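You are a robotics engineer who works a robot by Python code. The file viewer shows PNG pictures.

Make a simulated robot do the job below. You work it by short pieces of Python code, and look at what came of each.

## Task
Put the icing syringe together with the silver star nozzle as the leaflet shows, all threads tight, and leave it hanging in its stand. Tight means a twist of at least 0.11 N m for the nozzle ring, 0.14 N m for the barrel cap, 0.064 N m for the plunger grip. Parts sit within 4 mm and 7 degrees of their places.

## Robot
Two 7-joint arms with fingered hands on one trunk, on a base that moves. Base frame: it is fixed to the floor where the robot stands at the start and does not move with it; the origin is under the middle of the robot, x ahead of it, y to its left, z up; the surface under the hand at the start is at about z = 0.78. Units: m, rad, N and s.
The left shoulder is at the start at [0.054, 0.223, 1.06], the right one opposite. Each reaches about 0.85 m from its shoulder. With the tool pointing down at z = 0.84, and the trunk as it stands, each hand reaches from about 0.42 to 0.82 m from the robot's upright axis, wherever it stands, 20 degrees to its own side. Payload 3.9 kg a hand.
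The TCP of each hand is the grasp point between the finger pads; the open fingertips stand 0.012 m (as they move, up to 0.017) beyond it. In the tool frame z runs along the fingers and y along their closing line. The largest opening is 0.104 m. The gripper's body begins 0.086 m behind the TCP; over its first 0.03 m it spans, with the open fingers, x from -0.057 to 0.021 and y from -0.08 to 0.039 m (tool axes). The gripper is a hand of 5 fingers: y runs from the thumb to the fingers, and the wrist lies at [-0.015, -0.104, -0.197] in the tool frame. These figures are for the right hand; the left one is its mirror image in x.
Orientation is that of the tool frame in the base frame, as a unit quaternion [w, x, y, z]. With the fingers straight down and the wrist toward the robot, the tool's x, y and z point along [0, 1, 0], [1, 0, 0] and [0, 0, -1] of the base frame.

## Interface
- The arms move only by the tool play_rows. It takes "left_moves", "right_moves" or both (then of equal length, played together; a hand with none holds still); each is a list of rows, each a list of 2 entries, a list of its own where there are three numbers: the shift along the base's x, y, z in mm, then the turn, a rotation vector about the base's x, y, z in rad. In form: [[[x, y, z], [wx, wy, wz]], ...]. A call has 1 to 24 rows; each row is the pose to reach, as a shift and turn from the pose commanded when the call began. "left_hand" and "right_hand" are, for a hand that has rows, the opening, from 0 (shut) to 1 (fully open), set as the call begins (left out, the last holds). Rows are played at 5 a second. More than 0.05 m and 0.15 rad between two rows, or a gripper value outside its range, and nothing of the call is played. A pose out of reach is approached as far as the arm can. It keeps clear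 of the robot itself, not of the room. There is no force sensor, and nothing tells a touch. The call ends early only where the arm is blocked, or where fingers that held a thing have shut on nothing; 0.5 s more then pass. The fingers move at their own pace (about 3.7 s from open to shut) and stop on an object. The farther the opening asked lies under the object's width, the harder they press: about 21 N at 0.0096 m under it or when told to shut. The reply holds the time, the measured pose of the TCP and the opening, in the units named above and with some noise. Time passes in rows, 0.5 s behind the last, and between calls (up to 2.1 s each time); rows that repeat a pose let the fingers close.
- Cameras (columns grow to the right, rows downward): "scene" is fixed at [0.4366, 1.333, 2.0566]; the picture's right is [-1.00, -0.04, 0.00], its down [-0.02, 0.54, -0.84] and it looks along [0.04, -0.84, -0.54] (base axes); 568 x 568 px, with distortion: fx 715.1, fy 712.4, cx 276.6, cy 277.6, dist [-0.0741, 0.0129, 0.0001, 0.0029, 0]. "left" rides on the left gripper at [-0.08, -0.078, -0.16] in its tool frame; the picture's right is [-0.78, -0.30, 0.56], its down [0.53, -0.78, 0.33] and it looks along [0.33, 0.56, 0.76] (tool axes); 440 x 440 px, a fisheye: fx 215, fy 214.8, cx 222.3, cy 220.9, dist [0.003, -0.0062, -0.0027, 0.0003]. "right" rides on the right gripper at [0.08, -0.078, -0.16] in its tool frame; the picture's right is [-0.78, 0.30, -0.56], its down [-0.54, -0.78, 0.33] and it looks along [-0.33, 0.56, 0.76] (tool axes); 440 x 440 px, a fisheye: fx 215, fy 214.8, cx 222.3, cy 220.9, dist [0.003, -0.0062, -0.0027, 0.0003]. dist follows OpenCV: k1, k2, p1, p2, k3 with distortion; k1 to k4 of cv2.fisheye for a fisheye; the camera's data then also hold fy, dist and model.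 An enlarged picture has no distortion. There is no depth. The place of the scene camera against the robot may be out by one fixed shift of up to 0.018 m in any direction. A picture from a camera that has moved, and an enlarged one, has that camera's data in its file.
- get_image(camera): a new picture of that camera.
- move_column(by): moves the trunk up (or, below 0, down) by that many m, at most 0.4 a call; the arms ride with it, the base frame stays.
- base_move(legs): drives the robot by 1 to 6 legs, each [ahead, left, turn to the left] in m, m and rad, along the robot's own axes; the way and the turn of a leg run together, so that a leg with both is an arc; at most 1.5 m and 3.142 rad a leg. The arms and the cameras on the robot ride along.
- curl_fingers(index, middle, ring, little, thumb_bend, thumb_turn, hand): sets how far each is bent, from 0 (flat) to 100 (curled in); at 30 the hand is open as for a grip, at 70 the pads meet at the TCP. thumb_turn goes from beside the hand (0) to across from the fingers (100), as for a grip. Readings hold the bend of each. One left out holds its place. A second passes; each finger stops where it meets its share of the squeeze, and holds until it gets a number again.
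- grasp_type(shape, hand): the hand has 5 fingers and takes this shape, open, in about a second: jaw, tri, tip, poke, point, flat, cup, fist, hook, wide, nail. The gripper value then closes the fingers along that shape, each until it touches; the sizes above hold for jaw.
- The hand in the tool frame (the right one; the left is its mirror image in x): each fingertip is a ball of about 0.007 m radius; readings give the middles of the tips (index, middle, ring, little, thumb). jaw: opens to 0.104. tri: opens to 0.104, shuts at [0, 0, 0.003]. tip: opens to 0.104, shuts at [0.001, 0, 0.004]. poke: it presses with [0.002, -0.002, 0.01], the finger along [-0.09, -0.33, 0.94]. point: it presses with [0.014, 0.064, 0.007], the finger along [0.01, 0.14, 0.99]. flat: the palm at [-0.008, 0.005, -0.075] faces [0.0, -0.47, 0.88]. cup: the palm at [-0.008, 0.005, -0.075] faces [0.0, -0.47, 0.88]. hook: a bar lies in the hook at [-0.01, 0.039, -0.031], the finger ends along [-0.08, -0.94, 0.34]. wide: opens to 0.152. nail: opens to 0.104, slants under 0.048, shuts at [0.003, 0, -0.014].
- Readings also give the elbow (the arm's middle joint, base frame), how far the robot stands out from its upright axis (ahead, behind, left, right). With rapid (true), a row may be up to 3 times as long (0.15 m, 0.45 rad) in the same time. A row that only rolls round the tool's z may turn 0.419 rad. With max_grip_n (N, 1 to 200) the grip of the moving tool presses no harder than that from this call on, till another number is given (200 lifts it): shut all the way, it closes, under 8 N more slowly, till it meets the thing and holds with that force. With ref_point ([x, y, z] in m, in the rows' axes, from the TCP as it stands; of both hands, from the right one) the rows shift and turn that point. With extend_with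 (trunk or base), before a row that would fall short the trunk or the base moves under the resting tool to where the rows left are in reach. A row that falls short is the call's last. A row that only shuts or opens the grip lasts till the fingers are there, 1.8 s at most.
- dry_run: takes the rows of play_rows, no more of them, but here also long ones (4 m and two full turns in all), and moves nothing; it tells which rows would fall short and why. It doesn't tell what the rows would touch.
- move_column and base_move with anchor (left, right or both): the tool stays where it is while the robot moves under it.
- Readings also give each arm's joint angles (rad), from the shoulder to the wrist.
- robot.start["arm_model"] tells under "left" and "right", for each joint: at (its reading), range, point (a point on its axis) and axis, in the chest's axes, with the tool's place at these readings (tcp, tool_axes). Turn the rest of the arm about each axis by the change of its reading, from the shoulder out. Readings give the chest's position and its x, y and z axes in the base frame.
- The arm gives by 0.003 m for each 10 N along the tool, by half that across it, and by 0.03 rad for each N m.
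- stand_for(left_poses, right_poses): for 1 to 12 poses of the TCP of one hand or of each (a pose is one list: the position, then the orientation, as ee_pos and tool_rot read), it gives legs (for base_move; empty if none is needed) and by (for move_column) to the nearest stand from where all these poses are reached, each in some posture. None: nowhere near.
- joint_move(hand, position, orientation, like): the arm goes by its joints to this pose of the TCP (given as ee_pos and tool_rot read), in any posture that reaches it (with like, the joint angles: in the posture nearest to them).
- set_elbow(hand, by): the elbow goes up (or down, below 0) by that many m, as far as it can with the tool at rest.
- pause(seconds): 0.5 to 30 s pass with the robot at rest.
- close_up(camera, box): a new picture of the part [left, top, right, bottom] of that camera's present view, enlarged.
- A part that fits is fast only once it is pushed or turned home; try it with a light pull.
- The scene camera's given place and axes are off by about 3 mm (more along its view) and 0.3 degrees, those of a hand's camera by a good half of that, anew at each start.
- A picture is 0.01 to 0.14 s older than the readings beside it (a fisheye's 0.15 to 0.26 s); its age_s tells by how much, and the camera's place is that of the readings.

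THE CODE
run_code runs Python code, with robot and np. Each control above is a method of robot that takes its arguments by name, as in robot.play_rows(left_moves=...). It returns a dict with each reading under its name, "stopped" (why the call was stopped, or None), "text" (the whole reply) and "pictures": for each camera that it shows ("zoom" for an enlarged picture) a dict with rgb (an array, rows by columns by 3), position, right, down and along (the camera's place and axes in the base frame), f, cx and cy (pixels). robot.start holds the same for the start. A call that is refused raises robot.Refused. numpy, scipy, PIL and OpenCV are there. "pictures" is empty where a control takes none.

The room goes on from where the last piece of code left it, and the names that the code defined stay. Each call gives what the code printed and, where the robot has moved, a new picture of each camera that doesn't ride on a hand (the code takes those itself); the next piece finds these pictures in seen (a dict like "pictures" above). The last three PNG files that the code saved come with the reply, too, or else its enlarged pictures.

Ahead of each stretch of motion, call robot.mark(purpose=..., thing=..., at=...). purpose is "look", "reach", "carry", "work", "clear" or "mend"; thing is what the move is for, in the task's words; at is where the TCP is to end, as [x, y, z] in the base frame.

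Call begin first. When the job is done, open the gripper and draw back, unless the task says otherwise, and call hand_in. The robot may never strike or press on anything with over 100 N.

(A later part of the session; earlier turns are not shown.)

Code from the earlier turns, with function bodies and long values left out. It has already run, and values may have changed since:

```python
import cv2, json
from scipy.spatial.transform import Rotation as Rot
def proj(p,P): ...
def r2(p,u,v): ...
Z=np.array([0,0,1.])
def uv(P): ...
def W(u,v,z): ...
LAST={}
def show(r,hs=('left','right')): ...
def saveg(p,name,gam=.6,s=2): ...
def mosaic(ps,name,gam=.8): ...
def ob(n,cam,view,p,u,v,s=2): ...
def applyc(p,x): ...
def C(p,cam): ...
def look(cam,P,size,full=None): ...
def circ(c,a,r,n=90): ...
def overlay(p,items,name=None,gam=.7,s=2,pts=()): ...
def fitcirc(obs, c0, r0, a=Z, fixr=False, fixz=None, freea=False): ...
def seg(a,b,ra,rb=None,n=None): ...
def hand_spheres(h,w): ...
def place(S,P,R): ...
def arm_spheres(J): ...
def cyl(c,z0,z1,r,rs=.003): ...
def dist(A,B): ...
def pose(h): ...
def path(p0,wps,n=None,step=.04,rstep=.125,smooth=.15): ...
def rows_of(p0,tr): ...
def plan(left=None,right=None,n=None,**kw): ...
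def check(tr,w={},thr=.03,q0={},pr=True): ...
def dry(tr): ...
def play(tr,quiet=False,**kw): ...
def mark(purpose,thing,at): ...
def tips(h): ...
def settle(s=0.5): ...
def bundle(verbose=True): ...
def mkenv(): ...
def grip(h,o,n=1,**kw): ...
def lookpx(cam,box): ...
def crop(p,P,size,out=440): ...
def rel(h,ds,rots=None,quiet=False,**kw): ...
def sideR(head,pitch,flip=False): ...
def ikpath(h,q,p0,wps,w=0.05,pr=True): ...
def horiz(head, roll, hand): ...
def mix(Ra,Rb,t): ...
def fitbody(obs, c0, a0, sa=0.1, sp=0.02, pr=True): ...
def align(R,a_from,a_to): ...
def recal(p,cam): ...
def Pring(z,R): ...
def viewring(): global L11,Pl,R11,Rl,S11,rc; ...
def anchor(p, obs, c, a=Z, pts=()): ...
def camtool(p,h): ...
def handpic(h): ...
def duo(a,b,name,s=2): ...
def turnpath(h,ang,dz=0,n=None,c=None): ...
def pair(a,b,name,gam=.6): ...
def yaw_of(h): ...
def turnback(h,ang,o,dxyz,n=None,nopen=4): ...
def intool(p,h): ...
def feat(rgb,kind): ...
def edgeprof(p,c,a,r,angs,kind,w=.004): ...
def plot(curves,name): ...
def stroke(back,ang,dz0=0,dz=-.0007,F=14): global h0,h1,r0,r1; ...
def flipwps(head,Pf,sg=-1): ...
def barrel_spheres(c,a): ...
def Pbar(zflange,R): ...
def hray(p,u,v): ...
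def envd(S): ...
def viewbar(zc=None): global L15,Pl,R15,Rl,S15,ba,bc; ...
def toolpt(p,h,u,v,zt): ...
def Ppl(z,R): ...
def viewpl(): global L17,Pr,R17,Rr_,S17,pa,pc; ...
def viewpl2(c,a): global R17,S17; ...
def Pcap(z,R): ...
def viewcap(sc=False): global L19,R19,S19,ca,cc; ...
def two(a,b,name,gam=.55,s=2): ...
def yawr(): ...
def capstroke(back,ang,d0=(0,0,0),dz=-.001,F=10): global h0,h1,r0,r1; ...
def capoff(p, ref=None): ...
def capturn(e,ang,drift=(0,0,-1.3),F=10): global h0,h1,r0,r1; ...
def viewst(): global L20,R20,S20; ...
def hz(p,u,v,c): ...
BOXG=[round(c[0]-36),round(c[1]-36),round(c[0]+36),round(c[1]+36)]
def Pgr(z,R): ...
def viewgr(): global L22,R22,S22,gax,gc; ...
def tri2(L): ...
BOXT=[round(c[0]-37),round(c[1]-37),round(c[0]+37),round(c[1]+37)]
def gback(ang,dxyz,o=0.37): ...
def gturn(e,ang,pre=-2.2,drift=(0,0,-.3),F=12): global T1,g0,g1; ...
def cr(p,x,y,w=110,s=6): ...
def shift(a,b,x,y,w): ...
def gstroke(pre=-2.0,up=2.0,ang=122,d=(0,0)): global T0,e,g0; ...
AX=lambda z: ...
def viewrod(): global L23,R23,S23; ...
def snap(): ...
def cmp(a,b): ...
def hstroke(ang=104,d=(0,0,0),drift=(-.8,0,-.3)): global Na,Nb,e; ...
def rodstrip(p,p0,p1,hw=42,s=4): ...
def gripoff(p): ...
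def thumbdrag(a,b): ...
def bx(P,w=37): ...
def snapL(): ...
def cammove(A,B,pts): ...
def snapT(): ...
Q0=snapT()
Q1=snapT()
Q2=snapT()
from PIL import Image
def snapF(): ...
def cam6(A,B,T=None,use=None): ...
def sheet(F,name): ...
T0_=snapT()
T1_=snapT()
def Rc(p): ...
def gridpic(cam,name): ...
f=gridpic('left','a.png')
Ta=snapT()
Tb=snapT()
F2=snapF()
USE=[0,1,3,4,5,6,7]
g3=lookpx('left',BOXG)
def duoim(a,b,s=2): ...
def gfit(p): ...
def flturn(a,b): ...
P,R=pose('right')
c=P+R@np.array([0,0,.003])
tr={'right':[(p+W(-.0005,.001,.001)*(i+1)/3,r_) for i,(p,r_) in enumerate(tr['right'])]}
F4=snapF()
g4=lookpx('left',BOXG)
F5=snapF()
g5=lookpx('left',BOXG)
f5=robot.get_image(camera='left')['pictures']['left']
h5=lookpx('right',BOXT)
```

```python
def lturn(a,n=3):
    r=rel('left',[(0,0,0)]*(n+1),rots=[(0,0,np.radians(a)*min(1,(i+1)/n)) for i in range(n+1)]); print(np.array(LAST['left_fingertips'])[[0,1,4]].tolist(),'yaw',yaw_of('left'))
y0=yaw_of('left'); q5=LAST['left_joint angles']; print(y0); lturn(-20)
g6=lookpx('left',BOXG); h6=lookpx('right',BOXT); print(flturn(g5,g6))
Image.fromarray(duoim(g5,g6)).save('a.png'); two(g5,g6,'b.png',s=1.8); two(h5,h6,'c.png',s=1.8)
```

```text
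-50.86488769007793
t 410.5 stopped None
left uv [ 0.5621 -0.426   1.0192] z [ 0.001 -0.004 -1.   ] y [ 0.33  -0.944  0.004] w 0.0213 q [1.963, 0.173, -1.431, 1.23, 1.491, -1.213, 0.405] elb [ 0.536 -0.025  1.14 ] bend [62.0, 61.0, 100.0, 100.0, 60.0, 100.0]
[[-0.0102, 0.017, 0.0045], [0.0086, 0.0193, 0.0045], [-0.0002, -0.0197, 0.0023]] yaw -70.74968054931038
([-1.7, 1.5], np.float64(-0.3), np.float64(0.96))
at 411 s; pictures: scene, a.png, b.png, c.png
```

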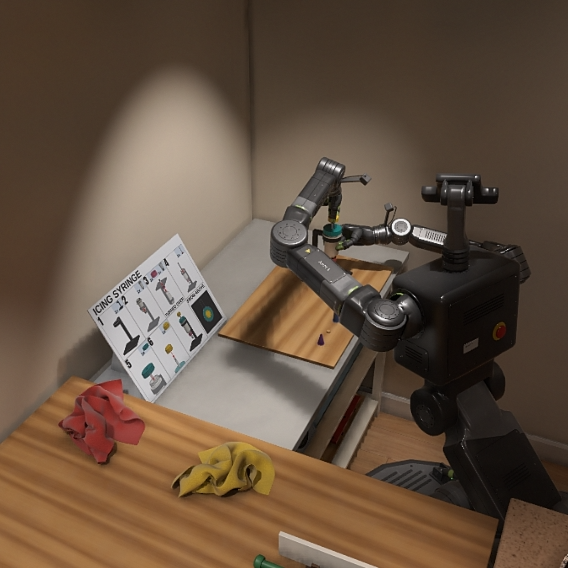

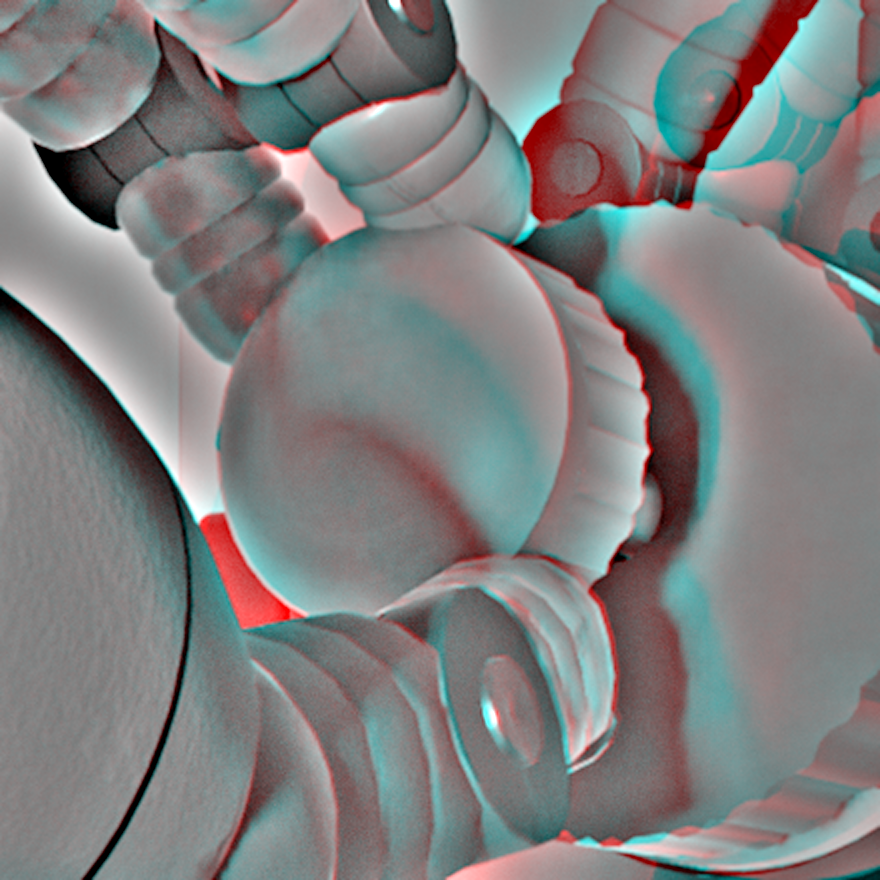

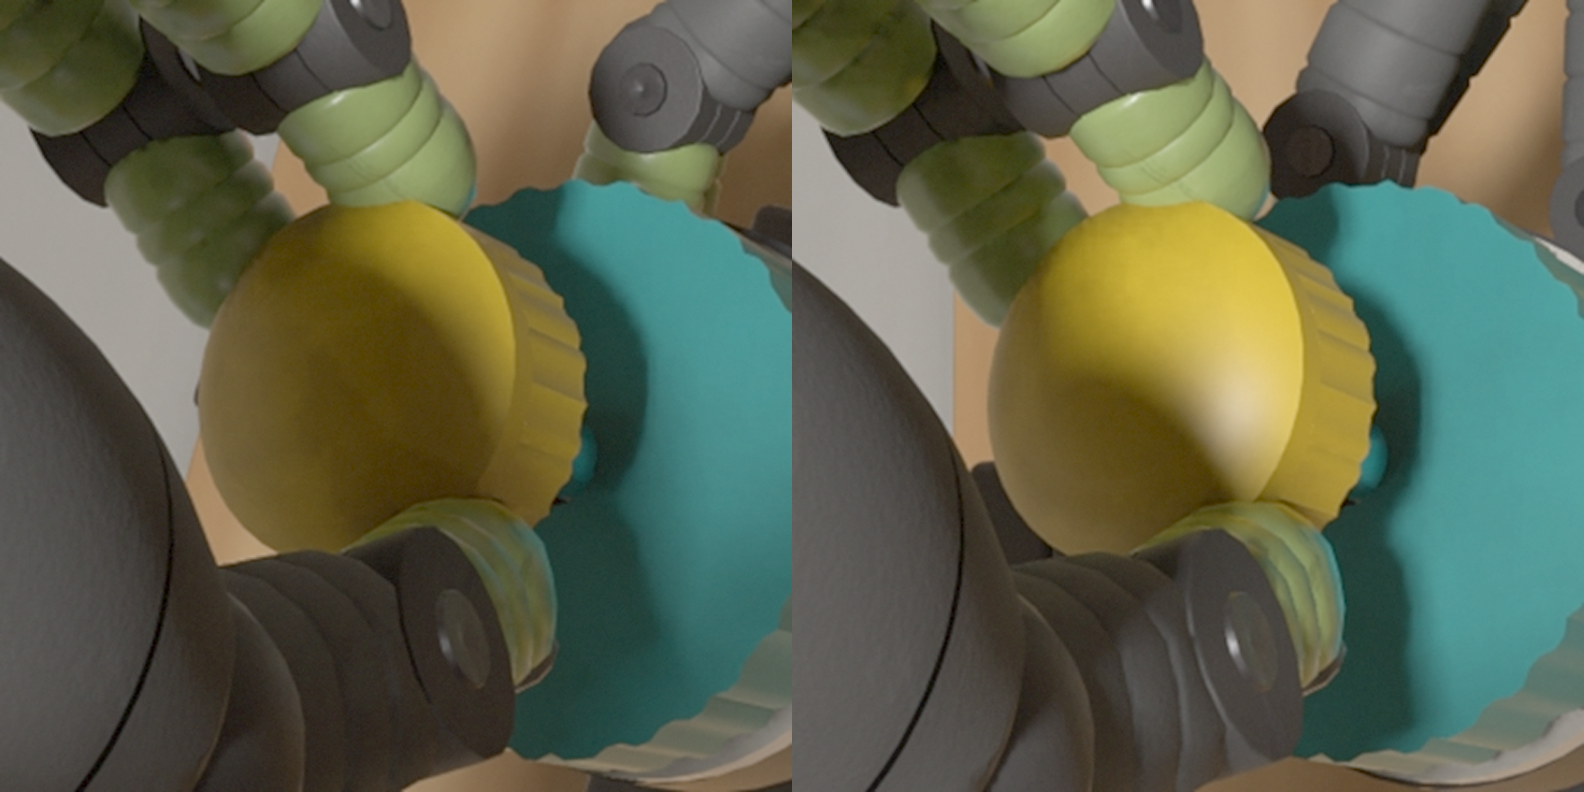

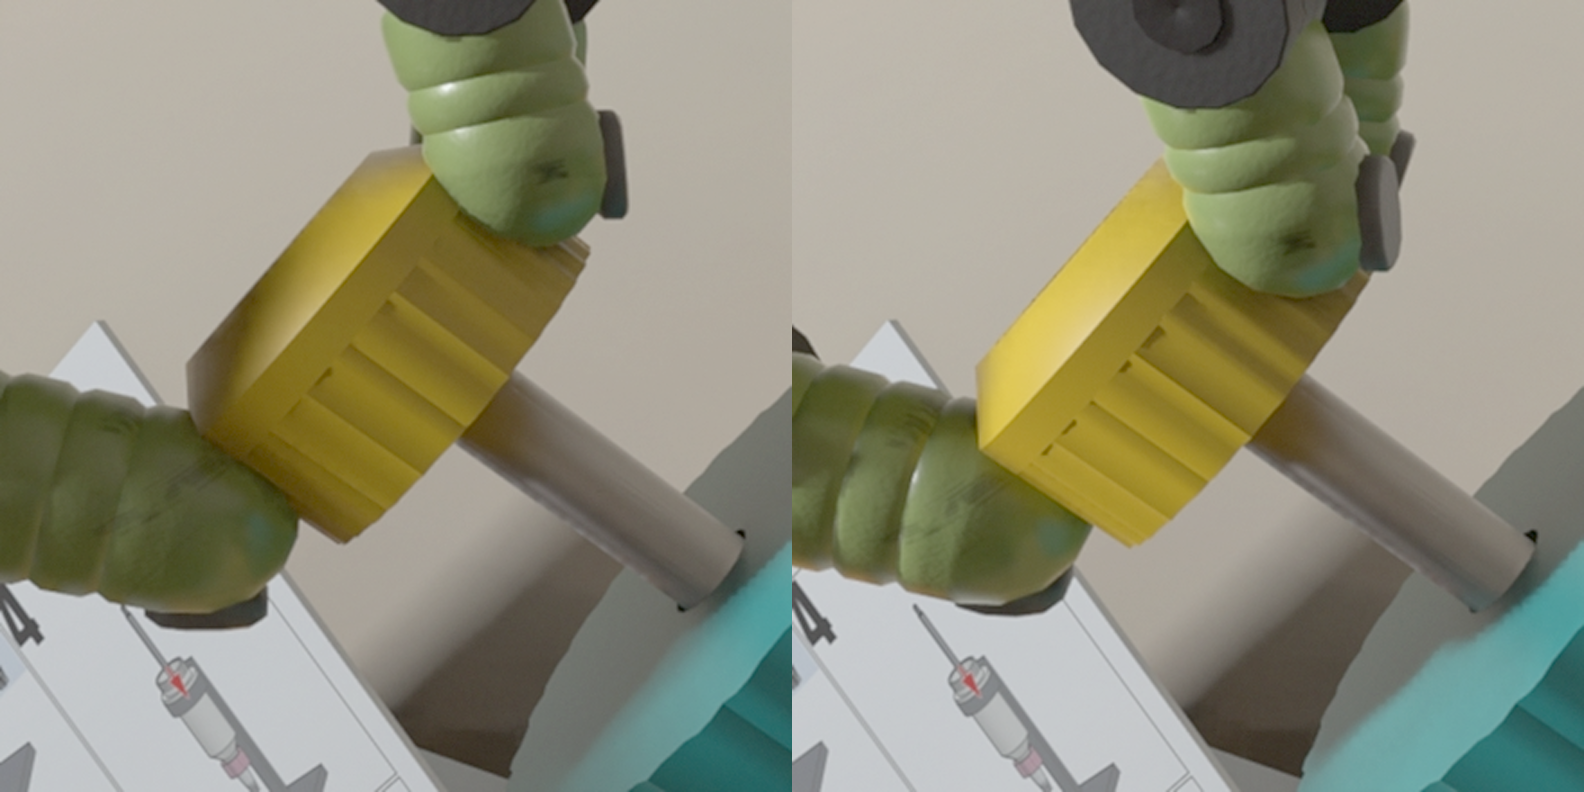

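```python
def avgpic(cam,box,n=6):
    ps=[lookpx(cam,box) for i in range(n)]; p=dict(ps[0]); p['rgb']=np.mean([q['rgb'].astype(np.float32) for q in ps],0); return p
def rodstrip(p,s=4):
    c=np.array([330.,272.]); a=np.radians(35.5); d=np.array([np.cos(a),np.sin(a)]); n=np.array([d[1],-d[0]])
    yy,xx=np.mgrid[-110:115:1/s,-40:40:1/s]; mx=(c[0]+yy*d[0]+xx*n[0]).astype(np.float32); my=(c[1]+yy*d[1]+xx*n[1]).astype(np.float32)
    return cv2.remap(p['rgb'].astype(np.float32),mx,my,cv2.INTER_CUBIC).clip(0,255)
h6a=avgpic('right',BOXT)
L=[Q0['h'],Q1['h'],Q2['h'],Tb['h'],h5,h6a]
im=np.hstack([rodstrip(p) for p in L]); im=(255*(im/255)**.7).astype(np.uint8)
for y in range(0,900,50): im[y,::6]=(255,0,0)
Image.fromarray(im).save('a.png')
hp=[]
for p in L:
    g=np.log(rodstrip(p).mean(2)+8); g=cv2.GaussianBlur(g,(0,0),2,sigmaY=12); hp.append(np.clip(128+4000*(g-cv2.GaussianBlur(g,(0,0),7,sigmaY=1)),0,255))
Image.fromarray(np.hstack(hp).astype(np.uint8)).save('b.png')
```

```text
at 411 s; pictures: a.png, b.png
```

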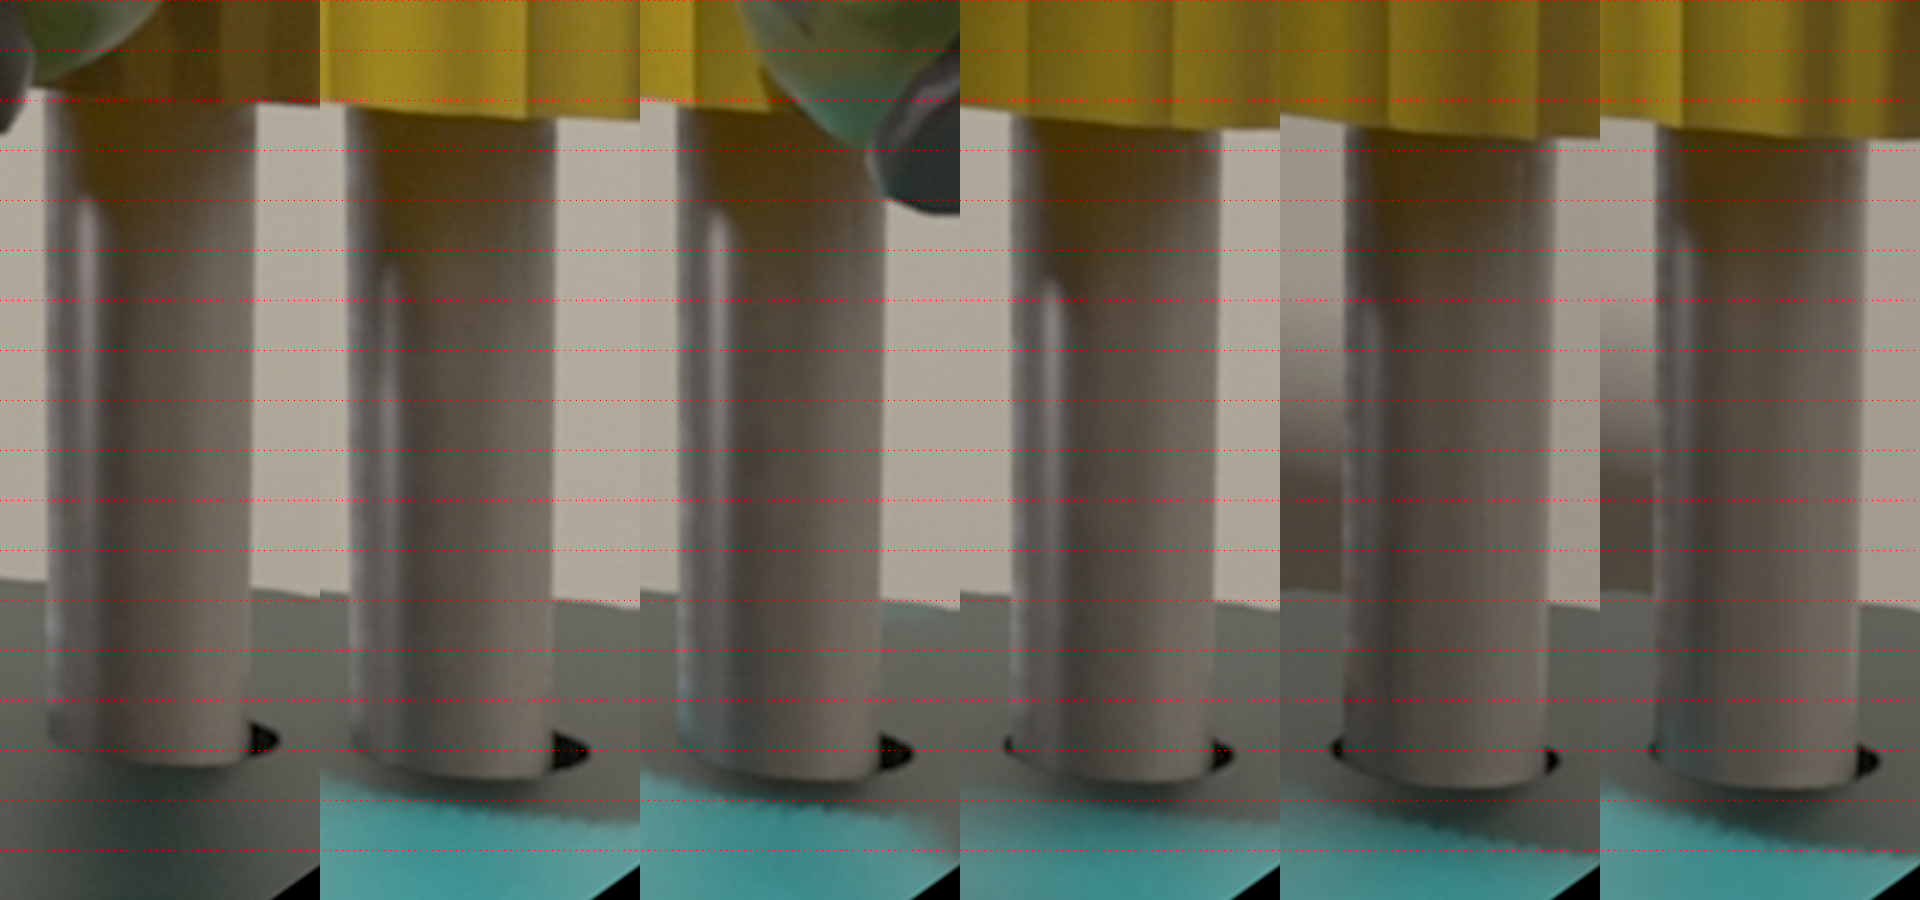

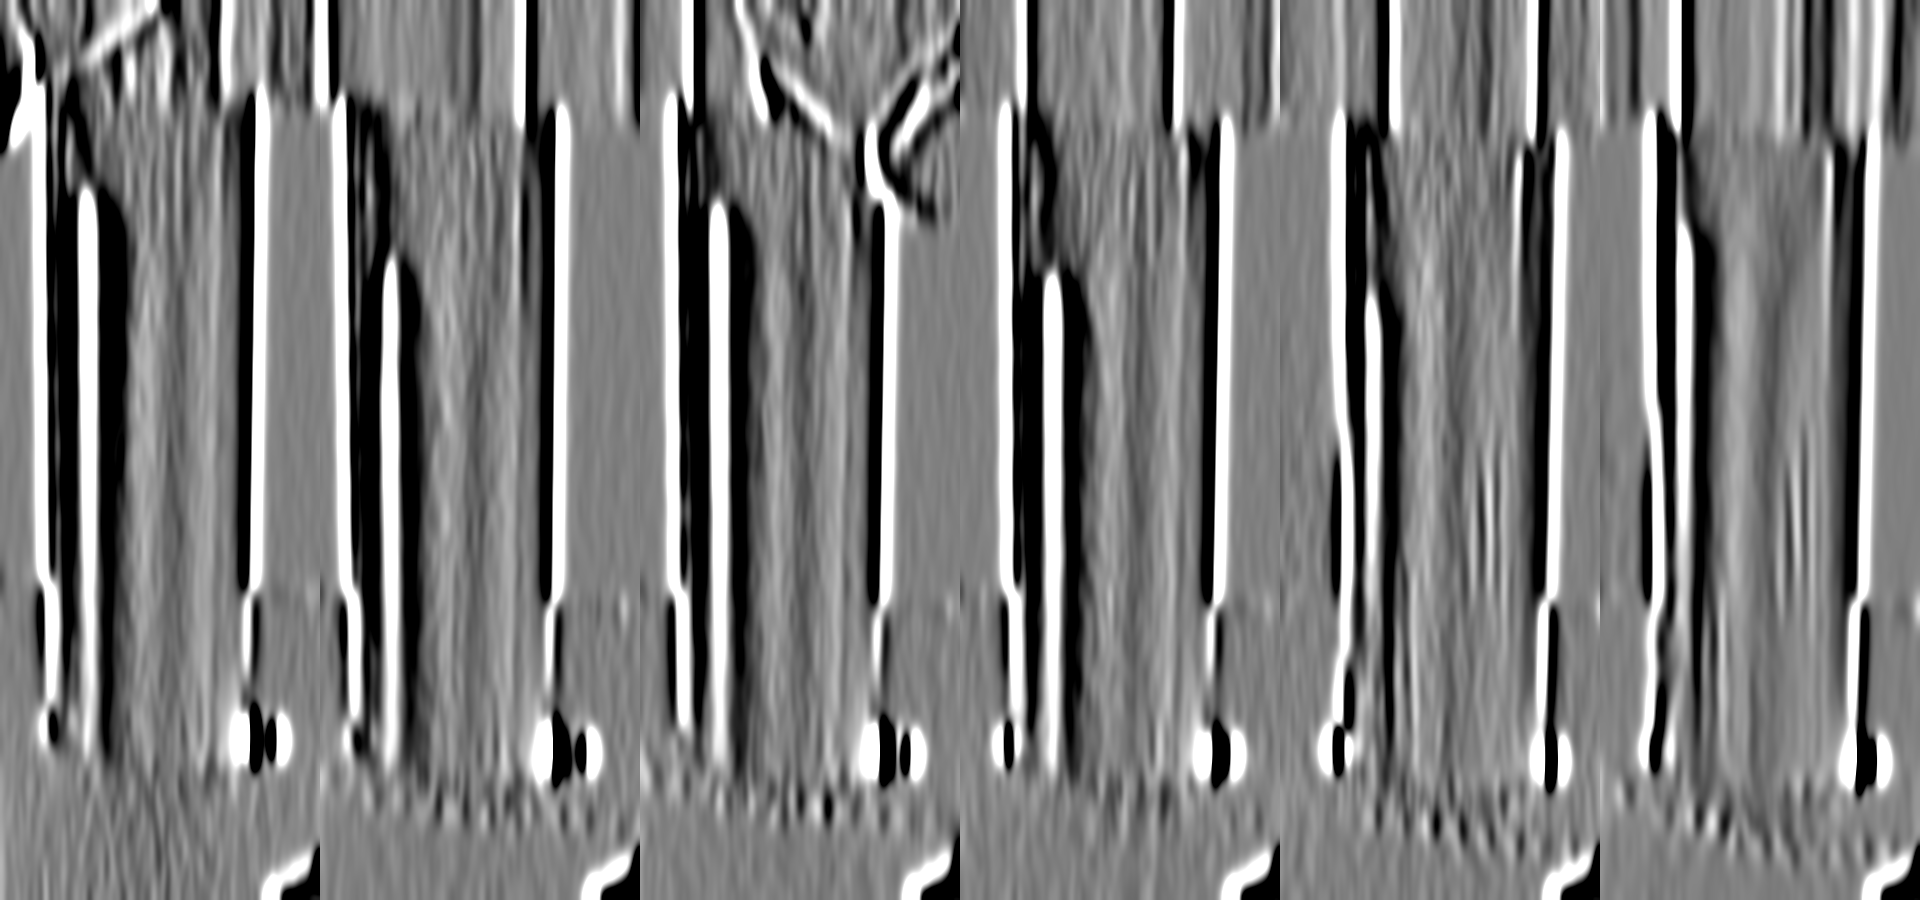

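```python
def gaph(p):
    S=cv2.GaussianBlur(rodstrip(p),(0,0),1.5); G=S.mean(2)
    def edge(v,lo,hi):
        d=np.abs(np.gradient(v))[lo:hi]; k=d.argmax(); w=d[max(0,k-6):k+7]**2; return lo+max(0,k-6)+(w*np.arange(len(w))).sum()/w.sum()
    row=G[300:380].mean(0); xl,xr=edge(row,10,80),edge(row,215,300); xc=int(round((xl+xr)/2))
    top=edge(S[:,int(xl)-22:int(xl)-8,2].mean(1),60,170); tr_=edge(S[:,int(xr)+10:int(xr)+24,2].mean(1),60,170); bot=edge(G[:,xc+10:xc+40].mean(1),755,800); back=edge(G[:,int(xr)+8:int(xr)+30].mean(1),570,630)
    return dict(xc=xc,w=round(xr-xl,1),L=round((bot-top)/25,3),R=round((bot-tr_)/25,3),back=round((bot-back)/25,2))
for k,p in [('Q0',Q0['h']),('Q1',Q1['h']),('Q2',Q2['h']),('T0',T0_['h']),('T1 free',T1_['h']),('Ta free',Ta['h']),('Tb',Tb['h']),('h5',h5),('h6',h6a)]: print(k,{a:float(b) for a,b in gaph(p).items()})
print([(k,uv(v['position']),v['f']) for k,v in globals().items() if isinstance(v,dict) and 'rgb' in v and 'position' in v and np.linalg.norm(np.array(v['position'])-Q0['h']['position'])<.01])
```

```text
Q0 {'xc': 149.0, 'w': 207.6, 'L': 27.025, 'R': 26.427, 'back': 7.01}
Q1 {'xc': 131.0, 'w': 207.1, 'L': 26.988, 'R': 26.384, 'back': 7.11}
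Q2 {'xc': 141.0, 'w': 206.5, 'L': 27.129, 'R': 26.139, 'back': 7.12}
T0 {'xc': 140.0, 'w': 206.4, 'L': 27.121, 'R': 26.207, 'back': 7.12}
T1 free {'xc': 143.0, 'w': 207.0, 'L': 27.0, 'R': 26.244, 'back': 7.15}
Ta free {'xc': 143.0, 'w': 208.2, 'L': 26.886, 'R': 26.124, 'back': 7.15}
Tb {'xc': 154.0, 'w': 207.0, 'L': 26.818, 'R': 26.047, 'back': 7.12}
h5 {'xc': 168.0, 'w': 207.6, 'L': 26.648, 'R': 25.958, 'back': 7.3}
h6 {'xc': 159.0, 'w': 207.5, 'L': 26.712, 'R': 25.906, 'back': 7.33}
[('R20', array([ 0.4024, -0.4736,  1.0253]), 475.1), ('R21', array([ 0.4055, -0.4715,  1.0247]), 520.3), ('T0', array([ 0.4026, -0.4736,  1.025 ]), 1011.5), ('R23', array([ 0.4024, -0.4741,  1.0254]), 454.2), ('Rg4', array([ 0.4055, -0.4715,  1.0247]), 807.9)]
at 411 s; pictures: none, as the robot has not moved
```

```python
P,R=pose('right')
L=look('left',P+R@np.array([-.01,0,-.04]),.17); S=look('scene',P+R@np.array([-.01,0,-.04]),.17); Rr=look('right',P+R@np.array([-.01,0,-.03]),.13)
def drawS(p,S_,name,s=2):
    im=cv2.resize((255*(p['rgb']/255.)**.6).astype(np.uint8),None,fx=s,fy=s,interpolation=cv2.INTER_CUBIC)
    for x in S_:
        c=(proj(p,x[:3])[0]+.5)*s-.5; r=x[3]/((x[:3]-p['position'])@p['along'])*p['f']*s; cv2.circle(im,(int(c[0]),int(c[1])),int(abs(r)),(255,0,0),1)
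    Image.fromarray(im).save(name)
HS=place(hand_spheres('right',LAST['right_grip_width']),P,R)
drawS(L,HS[:0],'a.png'); drawS(S,HS[:0],'b.png'); drawS(Rr,HS[:0],'c.png')
```

```text
at 411 s; pictures: a.png, b.png, c.png
```

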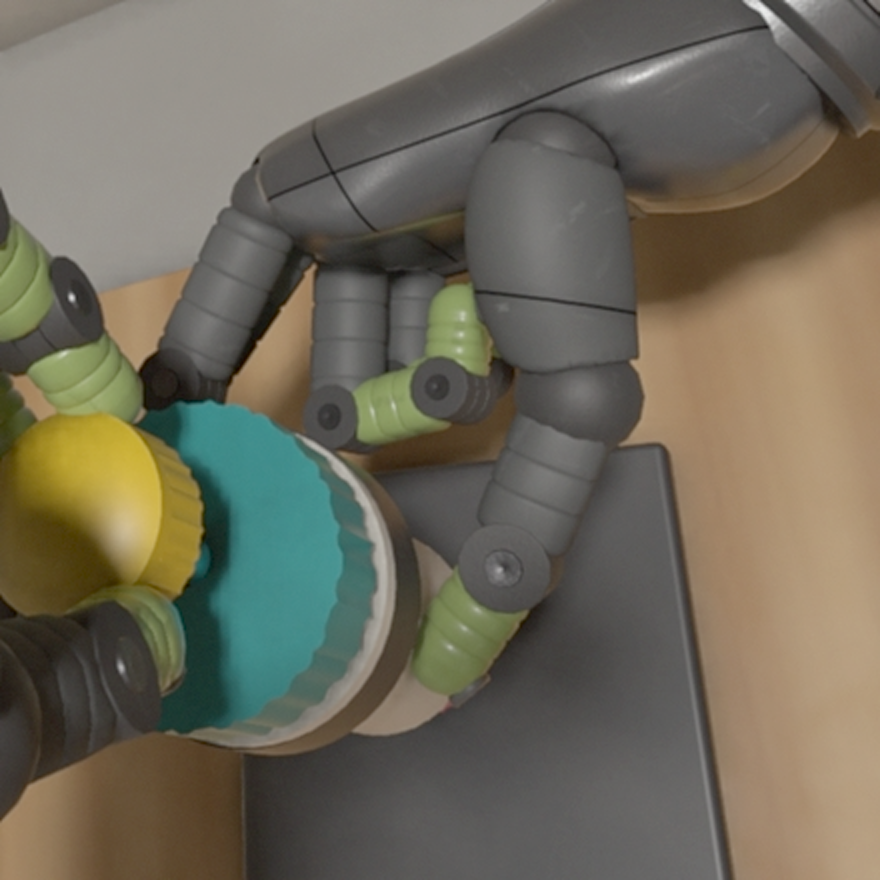

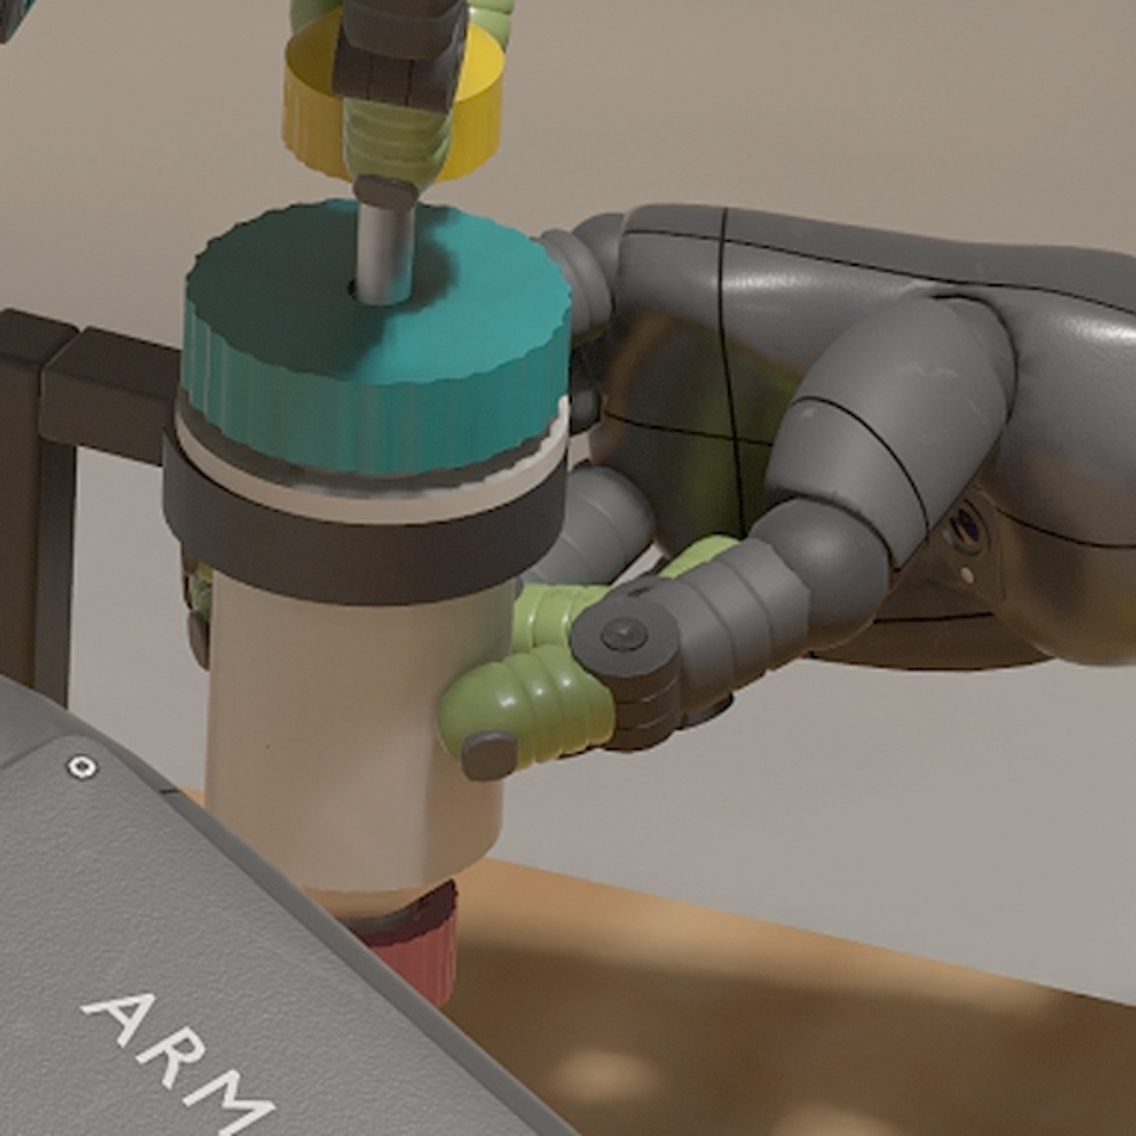

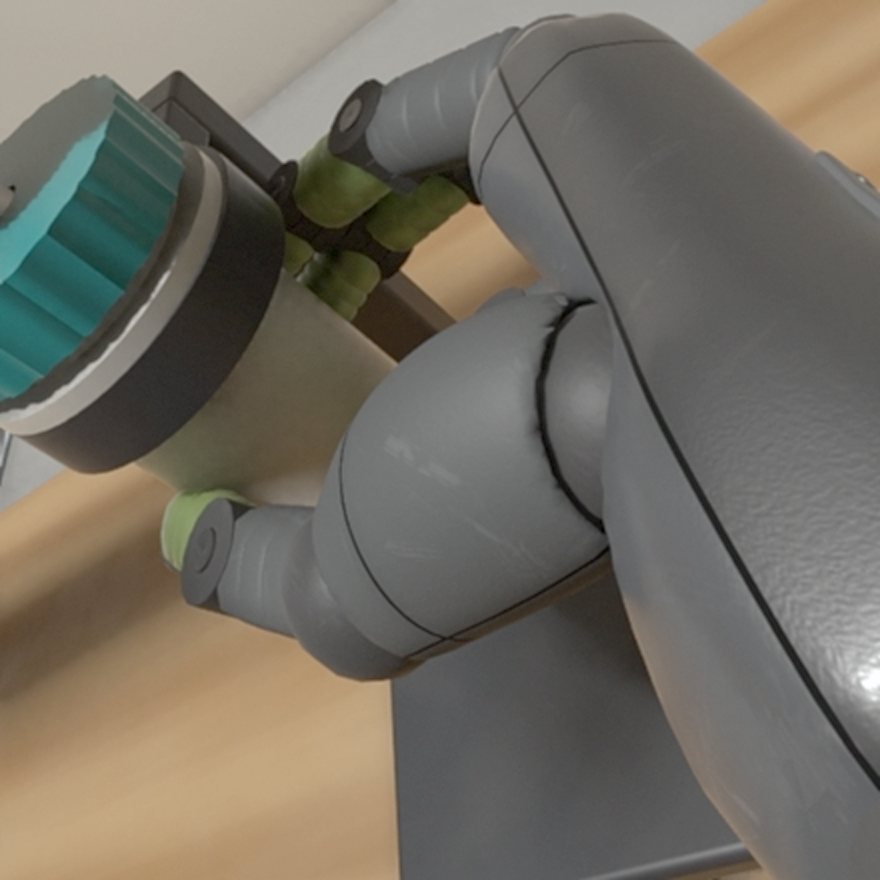

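```python
def ontoolx(p,u,v,x,h='right'):
    P,R=pose(h); o,d=r2(p,u,v); o=(o-P)@R; d=d@R; return ((o+d*(x-o[0])/d[0])*1e3).round(1)
print('ring PIP',ontoolx(L,333,412,-.019),'DIP',ontoolx(L,437,385,-.018),'index PIP',ontoolx(L,163,380,.022),'thumb IP',ontoolx(L,505,568,.009),ontoolx(L,462,568,.009),ontoolx(L,550,568,.009))
def tri2(pa,a,pb,b):
    (o1,d1),(o2,d2)=r2(pa,*a),r2(pb,*b); t=np.linalg.lstsq(np.c_[d1,-d2],o2-o1,rcond=None)[0]; A,B=o1+t[0]*d1,o2+t[1]*d2; return (A+B)/2,np.linalg.norm(A-B)
P,R=pose('right')
for nm,x in [('thumb IP top',tri2(L,(505,568),Rr,(203,550))),('thumb IP top S',tri2(L,(505,568),S,(623,632))),('index PIP top',tri2(L,(163,380),Rr,(350,113)))]: print(nm,((x[0]-P)@R*1e3).round(1),round(x[1]*1e3,1))
ROD=W(0.5622,-0.4262,0.9958)
for hd in (65,55,45):
    R1=sideR(hd,3); T=ROD-R1@np.array([.001,0,.003]); R0=pose('right')[1]
    tr=plan(right=[(P-R0[:,2]*.055,R0,.02),(T-R1[:,2]*.055,R1,.025),(T,R1,.015)]); print(hd); check(tr,{'right':.06},thr=.04)
```

```text
ring PIP [-19.   15.9 -37.2] DIP [-18.   -7.1 -48.5] index PIP [ 22.   37.  -35.7] thumb IP [  9.  -38.1 -17. ] [  9.  -30.3 -14.6] [  9.  -46.  -19.4]
thumb IP top [ 10.1 -37.2 -17.2] 2.4
thumb IP top S [ 11.  -37.9 -16.6] 1.9
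index PIP top [ 20.9  38.3 -35.9] 1.1
65
rows 11 ikerr 0.0000 {('right', 'standring'): (0.0072, 10), ('right', 'post'): (0.0191, 0), ('right', 'rod'): (0.0224, 10), ('right', 'barrel'): (0.005, 10), ('right', 'cap'): (0.0003, 10), 'LR': (0.0041, 10)} {'right': [0.94, 0.65, -0.58, 1.62, 1.84, -0.64, 0.73]}
55
rows 11 ikerr 0.0000 {('right', 'standring'): (0.0076, 10), ('right', 'post'): (0.0191, 0), ('right', 'rod'): (0.0228, 10), ('right', 'barrel'): (0.0055, 10), ('right', 'cap'): (0.0005, 10), 'LR': (0.0041, 10)} {'right': [1.05, 0.83, -0.88, 1.78, 1.49, -0.29, 1.22]}
45
rows 11 ikerr 0.0000 {('right', 'standring'): (0.008, 10), ('right', 'post'): (0.0193, 0), ('right', 'rod'): (0.0233, 10), ('right', 'barrel'): (0.0059, 10), ('right', 'cap'): (0.0009, 10), 'LR': (0.0047, 10)} {'right': [0.86, 0.72, -0.65, 1.92, 0.76, -0.47, 1.79]}
at 411 s; pictures: none, as the robot has not moved
```

```python
P,R0=pose('right')
RP=sideR(63,2)@Rot.from_rotvec([0,0,np.radians(4)]).as_matrix(); print('tool y z-comp',RP[2,1],'x',RP[:,0])
assert RP[2,1]<0
ROD=W(0.5622,-0.4262,0.9950); TP=ROD-RP@np.array([.001,0,.003])
tr=plan(right=[(P-R0[:,2]*.058-Z*.004,R0,.02),(TP-RP[:,2]*.058,RP,.028)]); tr['right']=[(P,R0)]*3+tr['right']; check(tr,{'right':.056},thr=.04)
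mark('reach','plunger rod',TP); play(tr,right_hand=0.54)
r=robot.grasp_type(shape='tip',hand='right'); show(r); print(LAST['right_fingertips'])
P,R=pose('right')
L=look('left',P+R@np.array([0,0,0]),.2); S=look('scene',P,.2); Rr=look('right',P+R@np.array([0,0,.02]),.15)
drawS(L,[],'a.png'); drawS(S,[],'b.png'); drawS(Rr,[],'c.png')
```

```text
tool y z-comp -0.06971397998507722 x [ 0.072  -0.0298  0.997 ]
rows 10 ikerr 0.0000 {('right', 'standring'): (0.0047, 0), ('right', 'post'): (0.0101, 0), ('right', 'barrel'): (0.0026, 0), ('right', 'cap'): (0.0247, 0), 'LR': (0.0346, 9)} {'right': [0.92, 0.77, -0.54, 1.59, 1.96, -0.69, 0.72]}
t 414.3 stopped None
right uv [ 0.5344 -0.4794  0.9962] z [ 0.446  0.894 -0.032] y [ 0.892 -0.447 -0.067] w 0.0566 q [1.052, 0.871, -0.782, 1.6, 2.196, -0.562, 0.602] elb [ 0.053 -0.586  0.935] bend [48.0, 48.0, 95.0, 96.0, 48.0, 100.0]
 err mm [-0.   1.1  0.1] mrad [ 1. -4.  9.]
t 415.2 stopped None
left uv [ 0.5623 -0.4246  1.0194] z [-0.    -0.004 -1.   ] y [ 0.328 -0.945  0.004] w 0.022 q [1.96, 0.175, -1.431, 1.23, 1.491, -1.21, 0.4] elb [ 0.536 -0.025  1.14 ] bend [62.0, 61.0, 100.0, 100.0, 62.0, 100.0]
right uv [ 0.5344 -0.4795  0.9963] z [ 0.444  0.895 -0.031] y [ 0.893 -0.446 -0.065] w 0.1012 q [1.052, 0.871, -0.782, 1.6, 2.196, -0.562, 0.602] elb [ 0.053 -0.586  0.935] bend [31.0, 90.0, 95.0, 96.0, 30.0, 97.0]
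[[-0.0002, 0.0569, 0.0027], [-0.0091, -0.0033, -0.0433], [-0.0248, -0.0061, -0.0562], [-0.0372, -0.008, -0.0621], [0.0, -0.0595, 0.0011]]
at 415 s; pictures: scene, a.png, b.png, c.png
```

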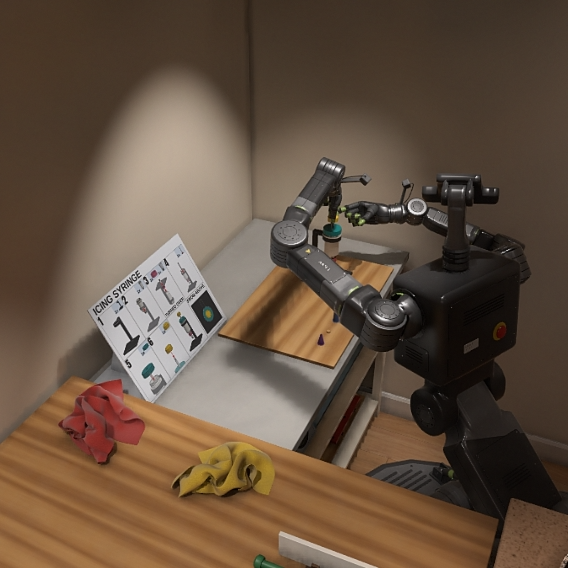

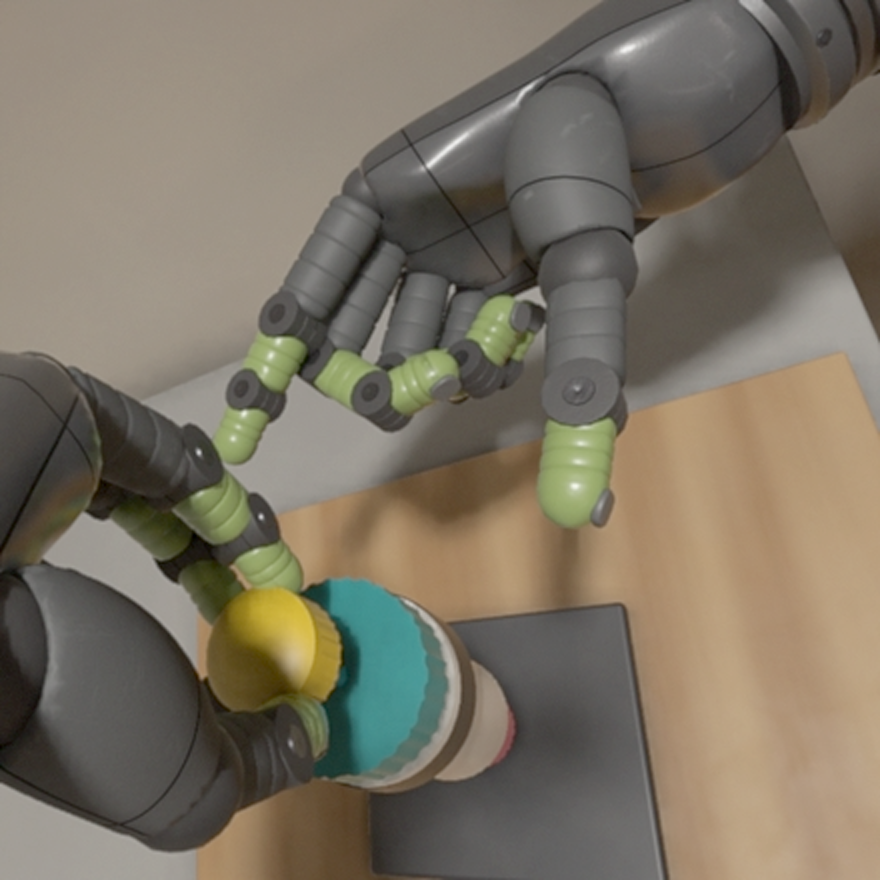

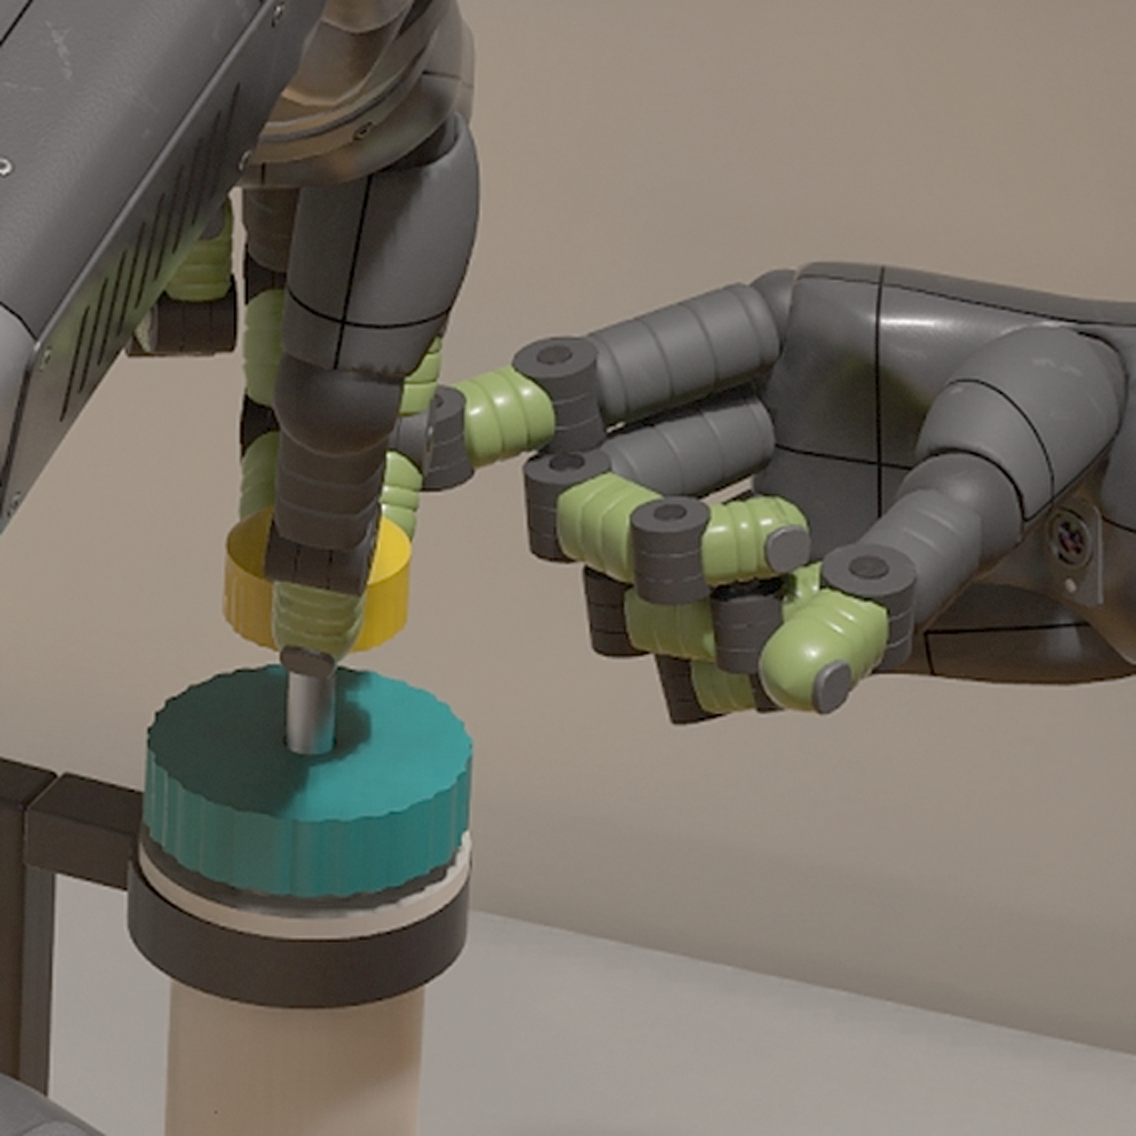

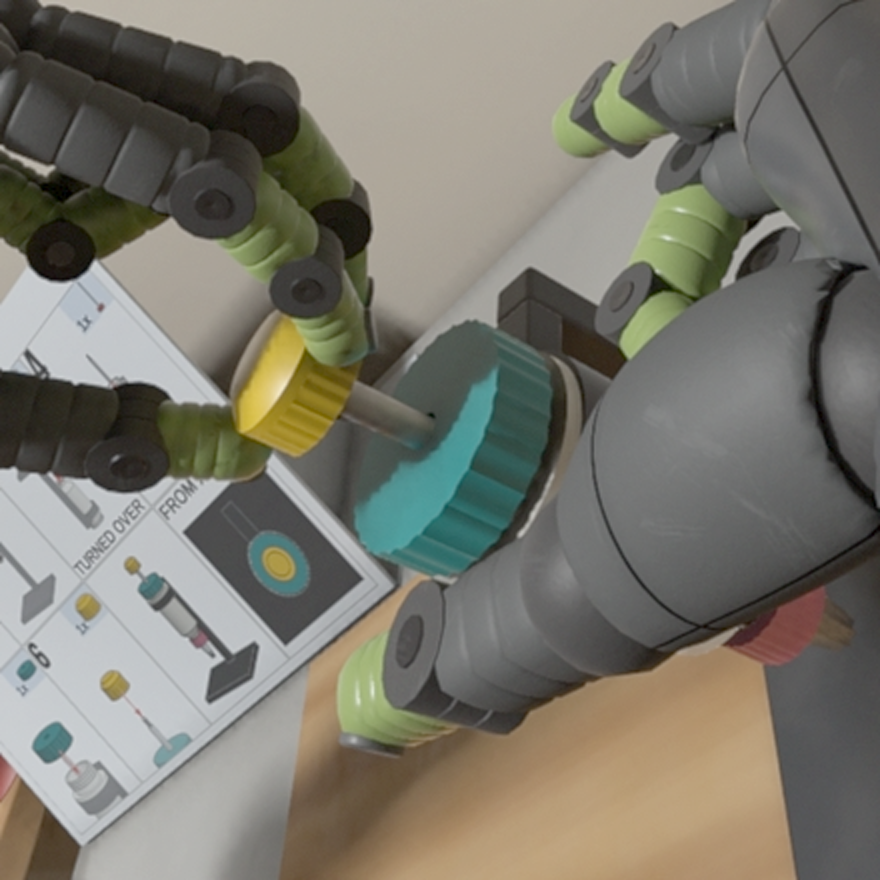

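```python
tr=plan(right=[(TP-RP[:,2]*.02,RP,.01)],n=7); play(tr,right_hand=0.26); print(LAST['right_fingertips'])
P,R=pose('right')
L=look('left',P+R@np.array([0,0,0]),.13); S=look('scene',P,.13); Rr=look('right',P+R@np.array([0,0,.0]),.11)
drawS(L,[],'a.png'); drawS(S,[],'b.png'); drawS(Rr,[],'c.png')
```

```text
t 417.2 stopped None
right uv [ 0.5497 -0.4471  0.9961] z [ 0.451  0.892 -0.029] y [ 0.89  -0.452 -0.062] w 0.0254 q [1.096, 0.841, -0.869, 1.655, 2.093, -0.457, 0.716] elb [ 0.069 -0.582  0.939] bend [61.0, 93.0, 95.0, 96.0, 60.0, 100.0]
 err mm [-2.  -0.4  1.3] mrad [ 2. -9.  3.]
[[0.0012, 0.0183, 0.0039], [-0.009, -0.0035, -0.0474], [-0.0248, -0.0061, -0.0562], [-0.0358, -0.0088, -0.0622], [0.0001, -0.0202, 0.0022]]
at 417 s; pictures: scene, a.png, b.png, c.png
```

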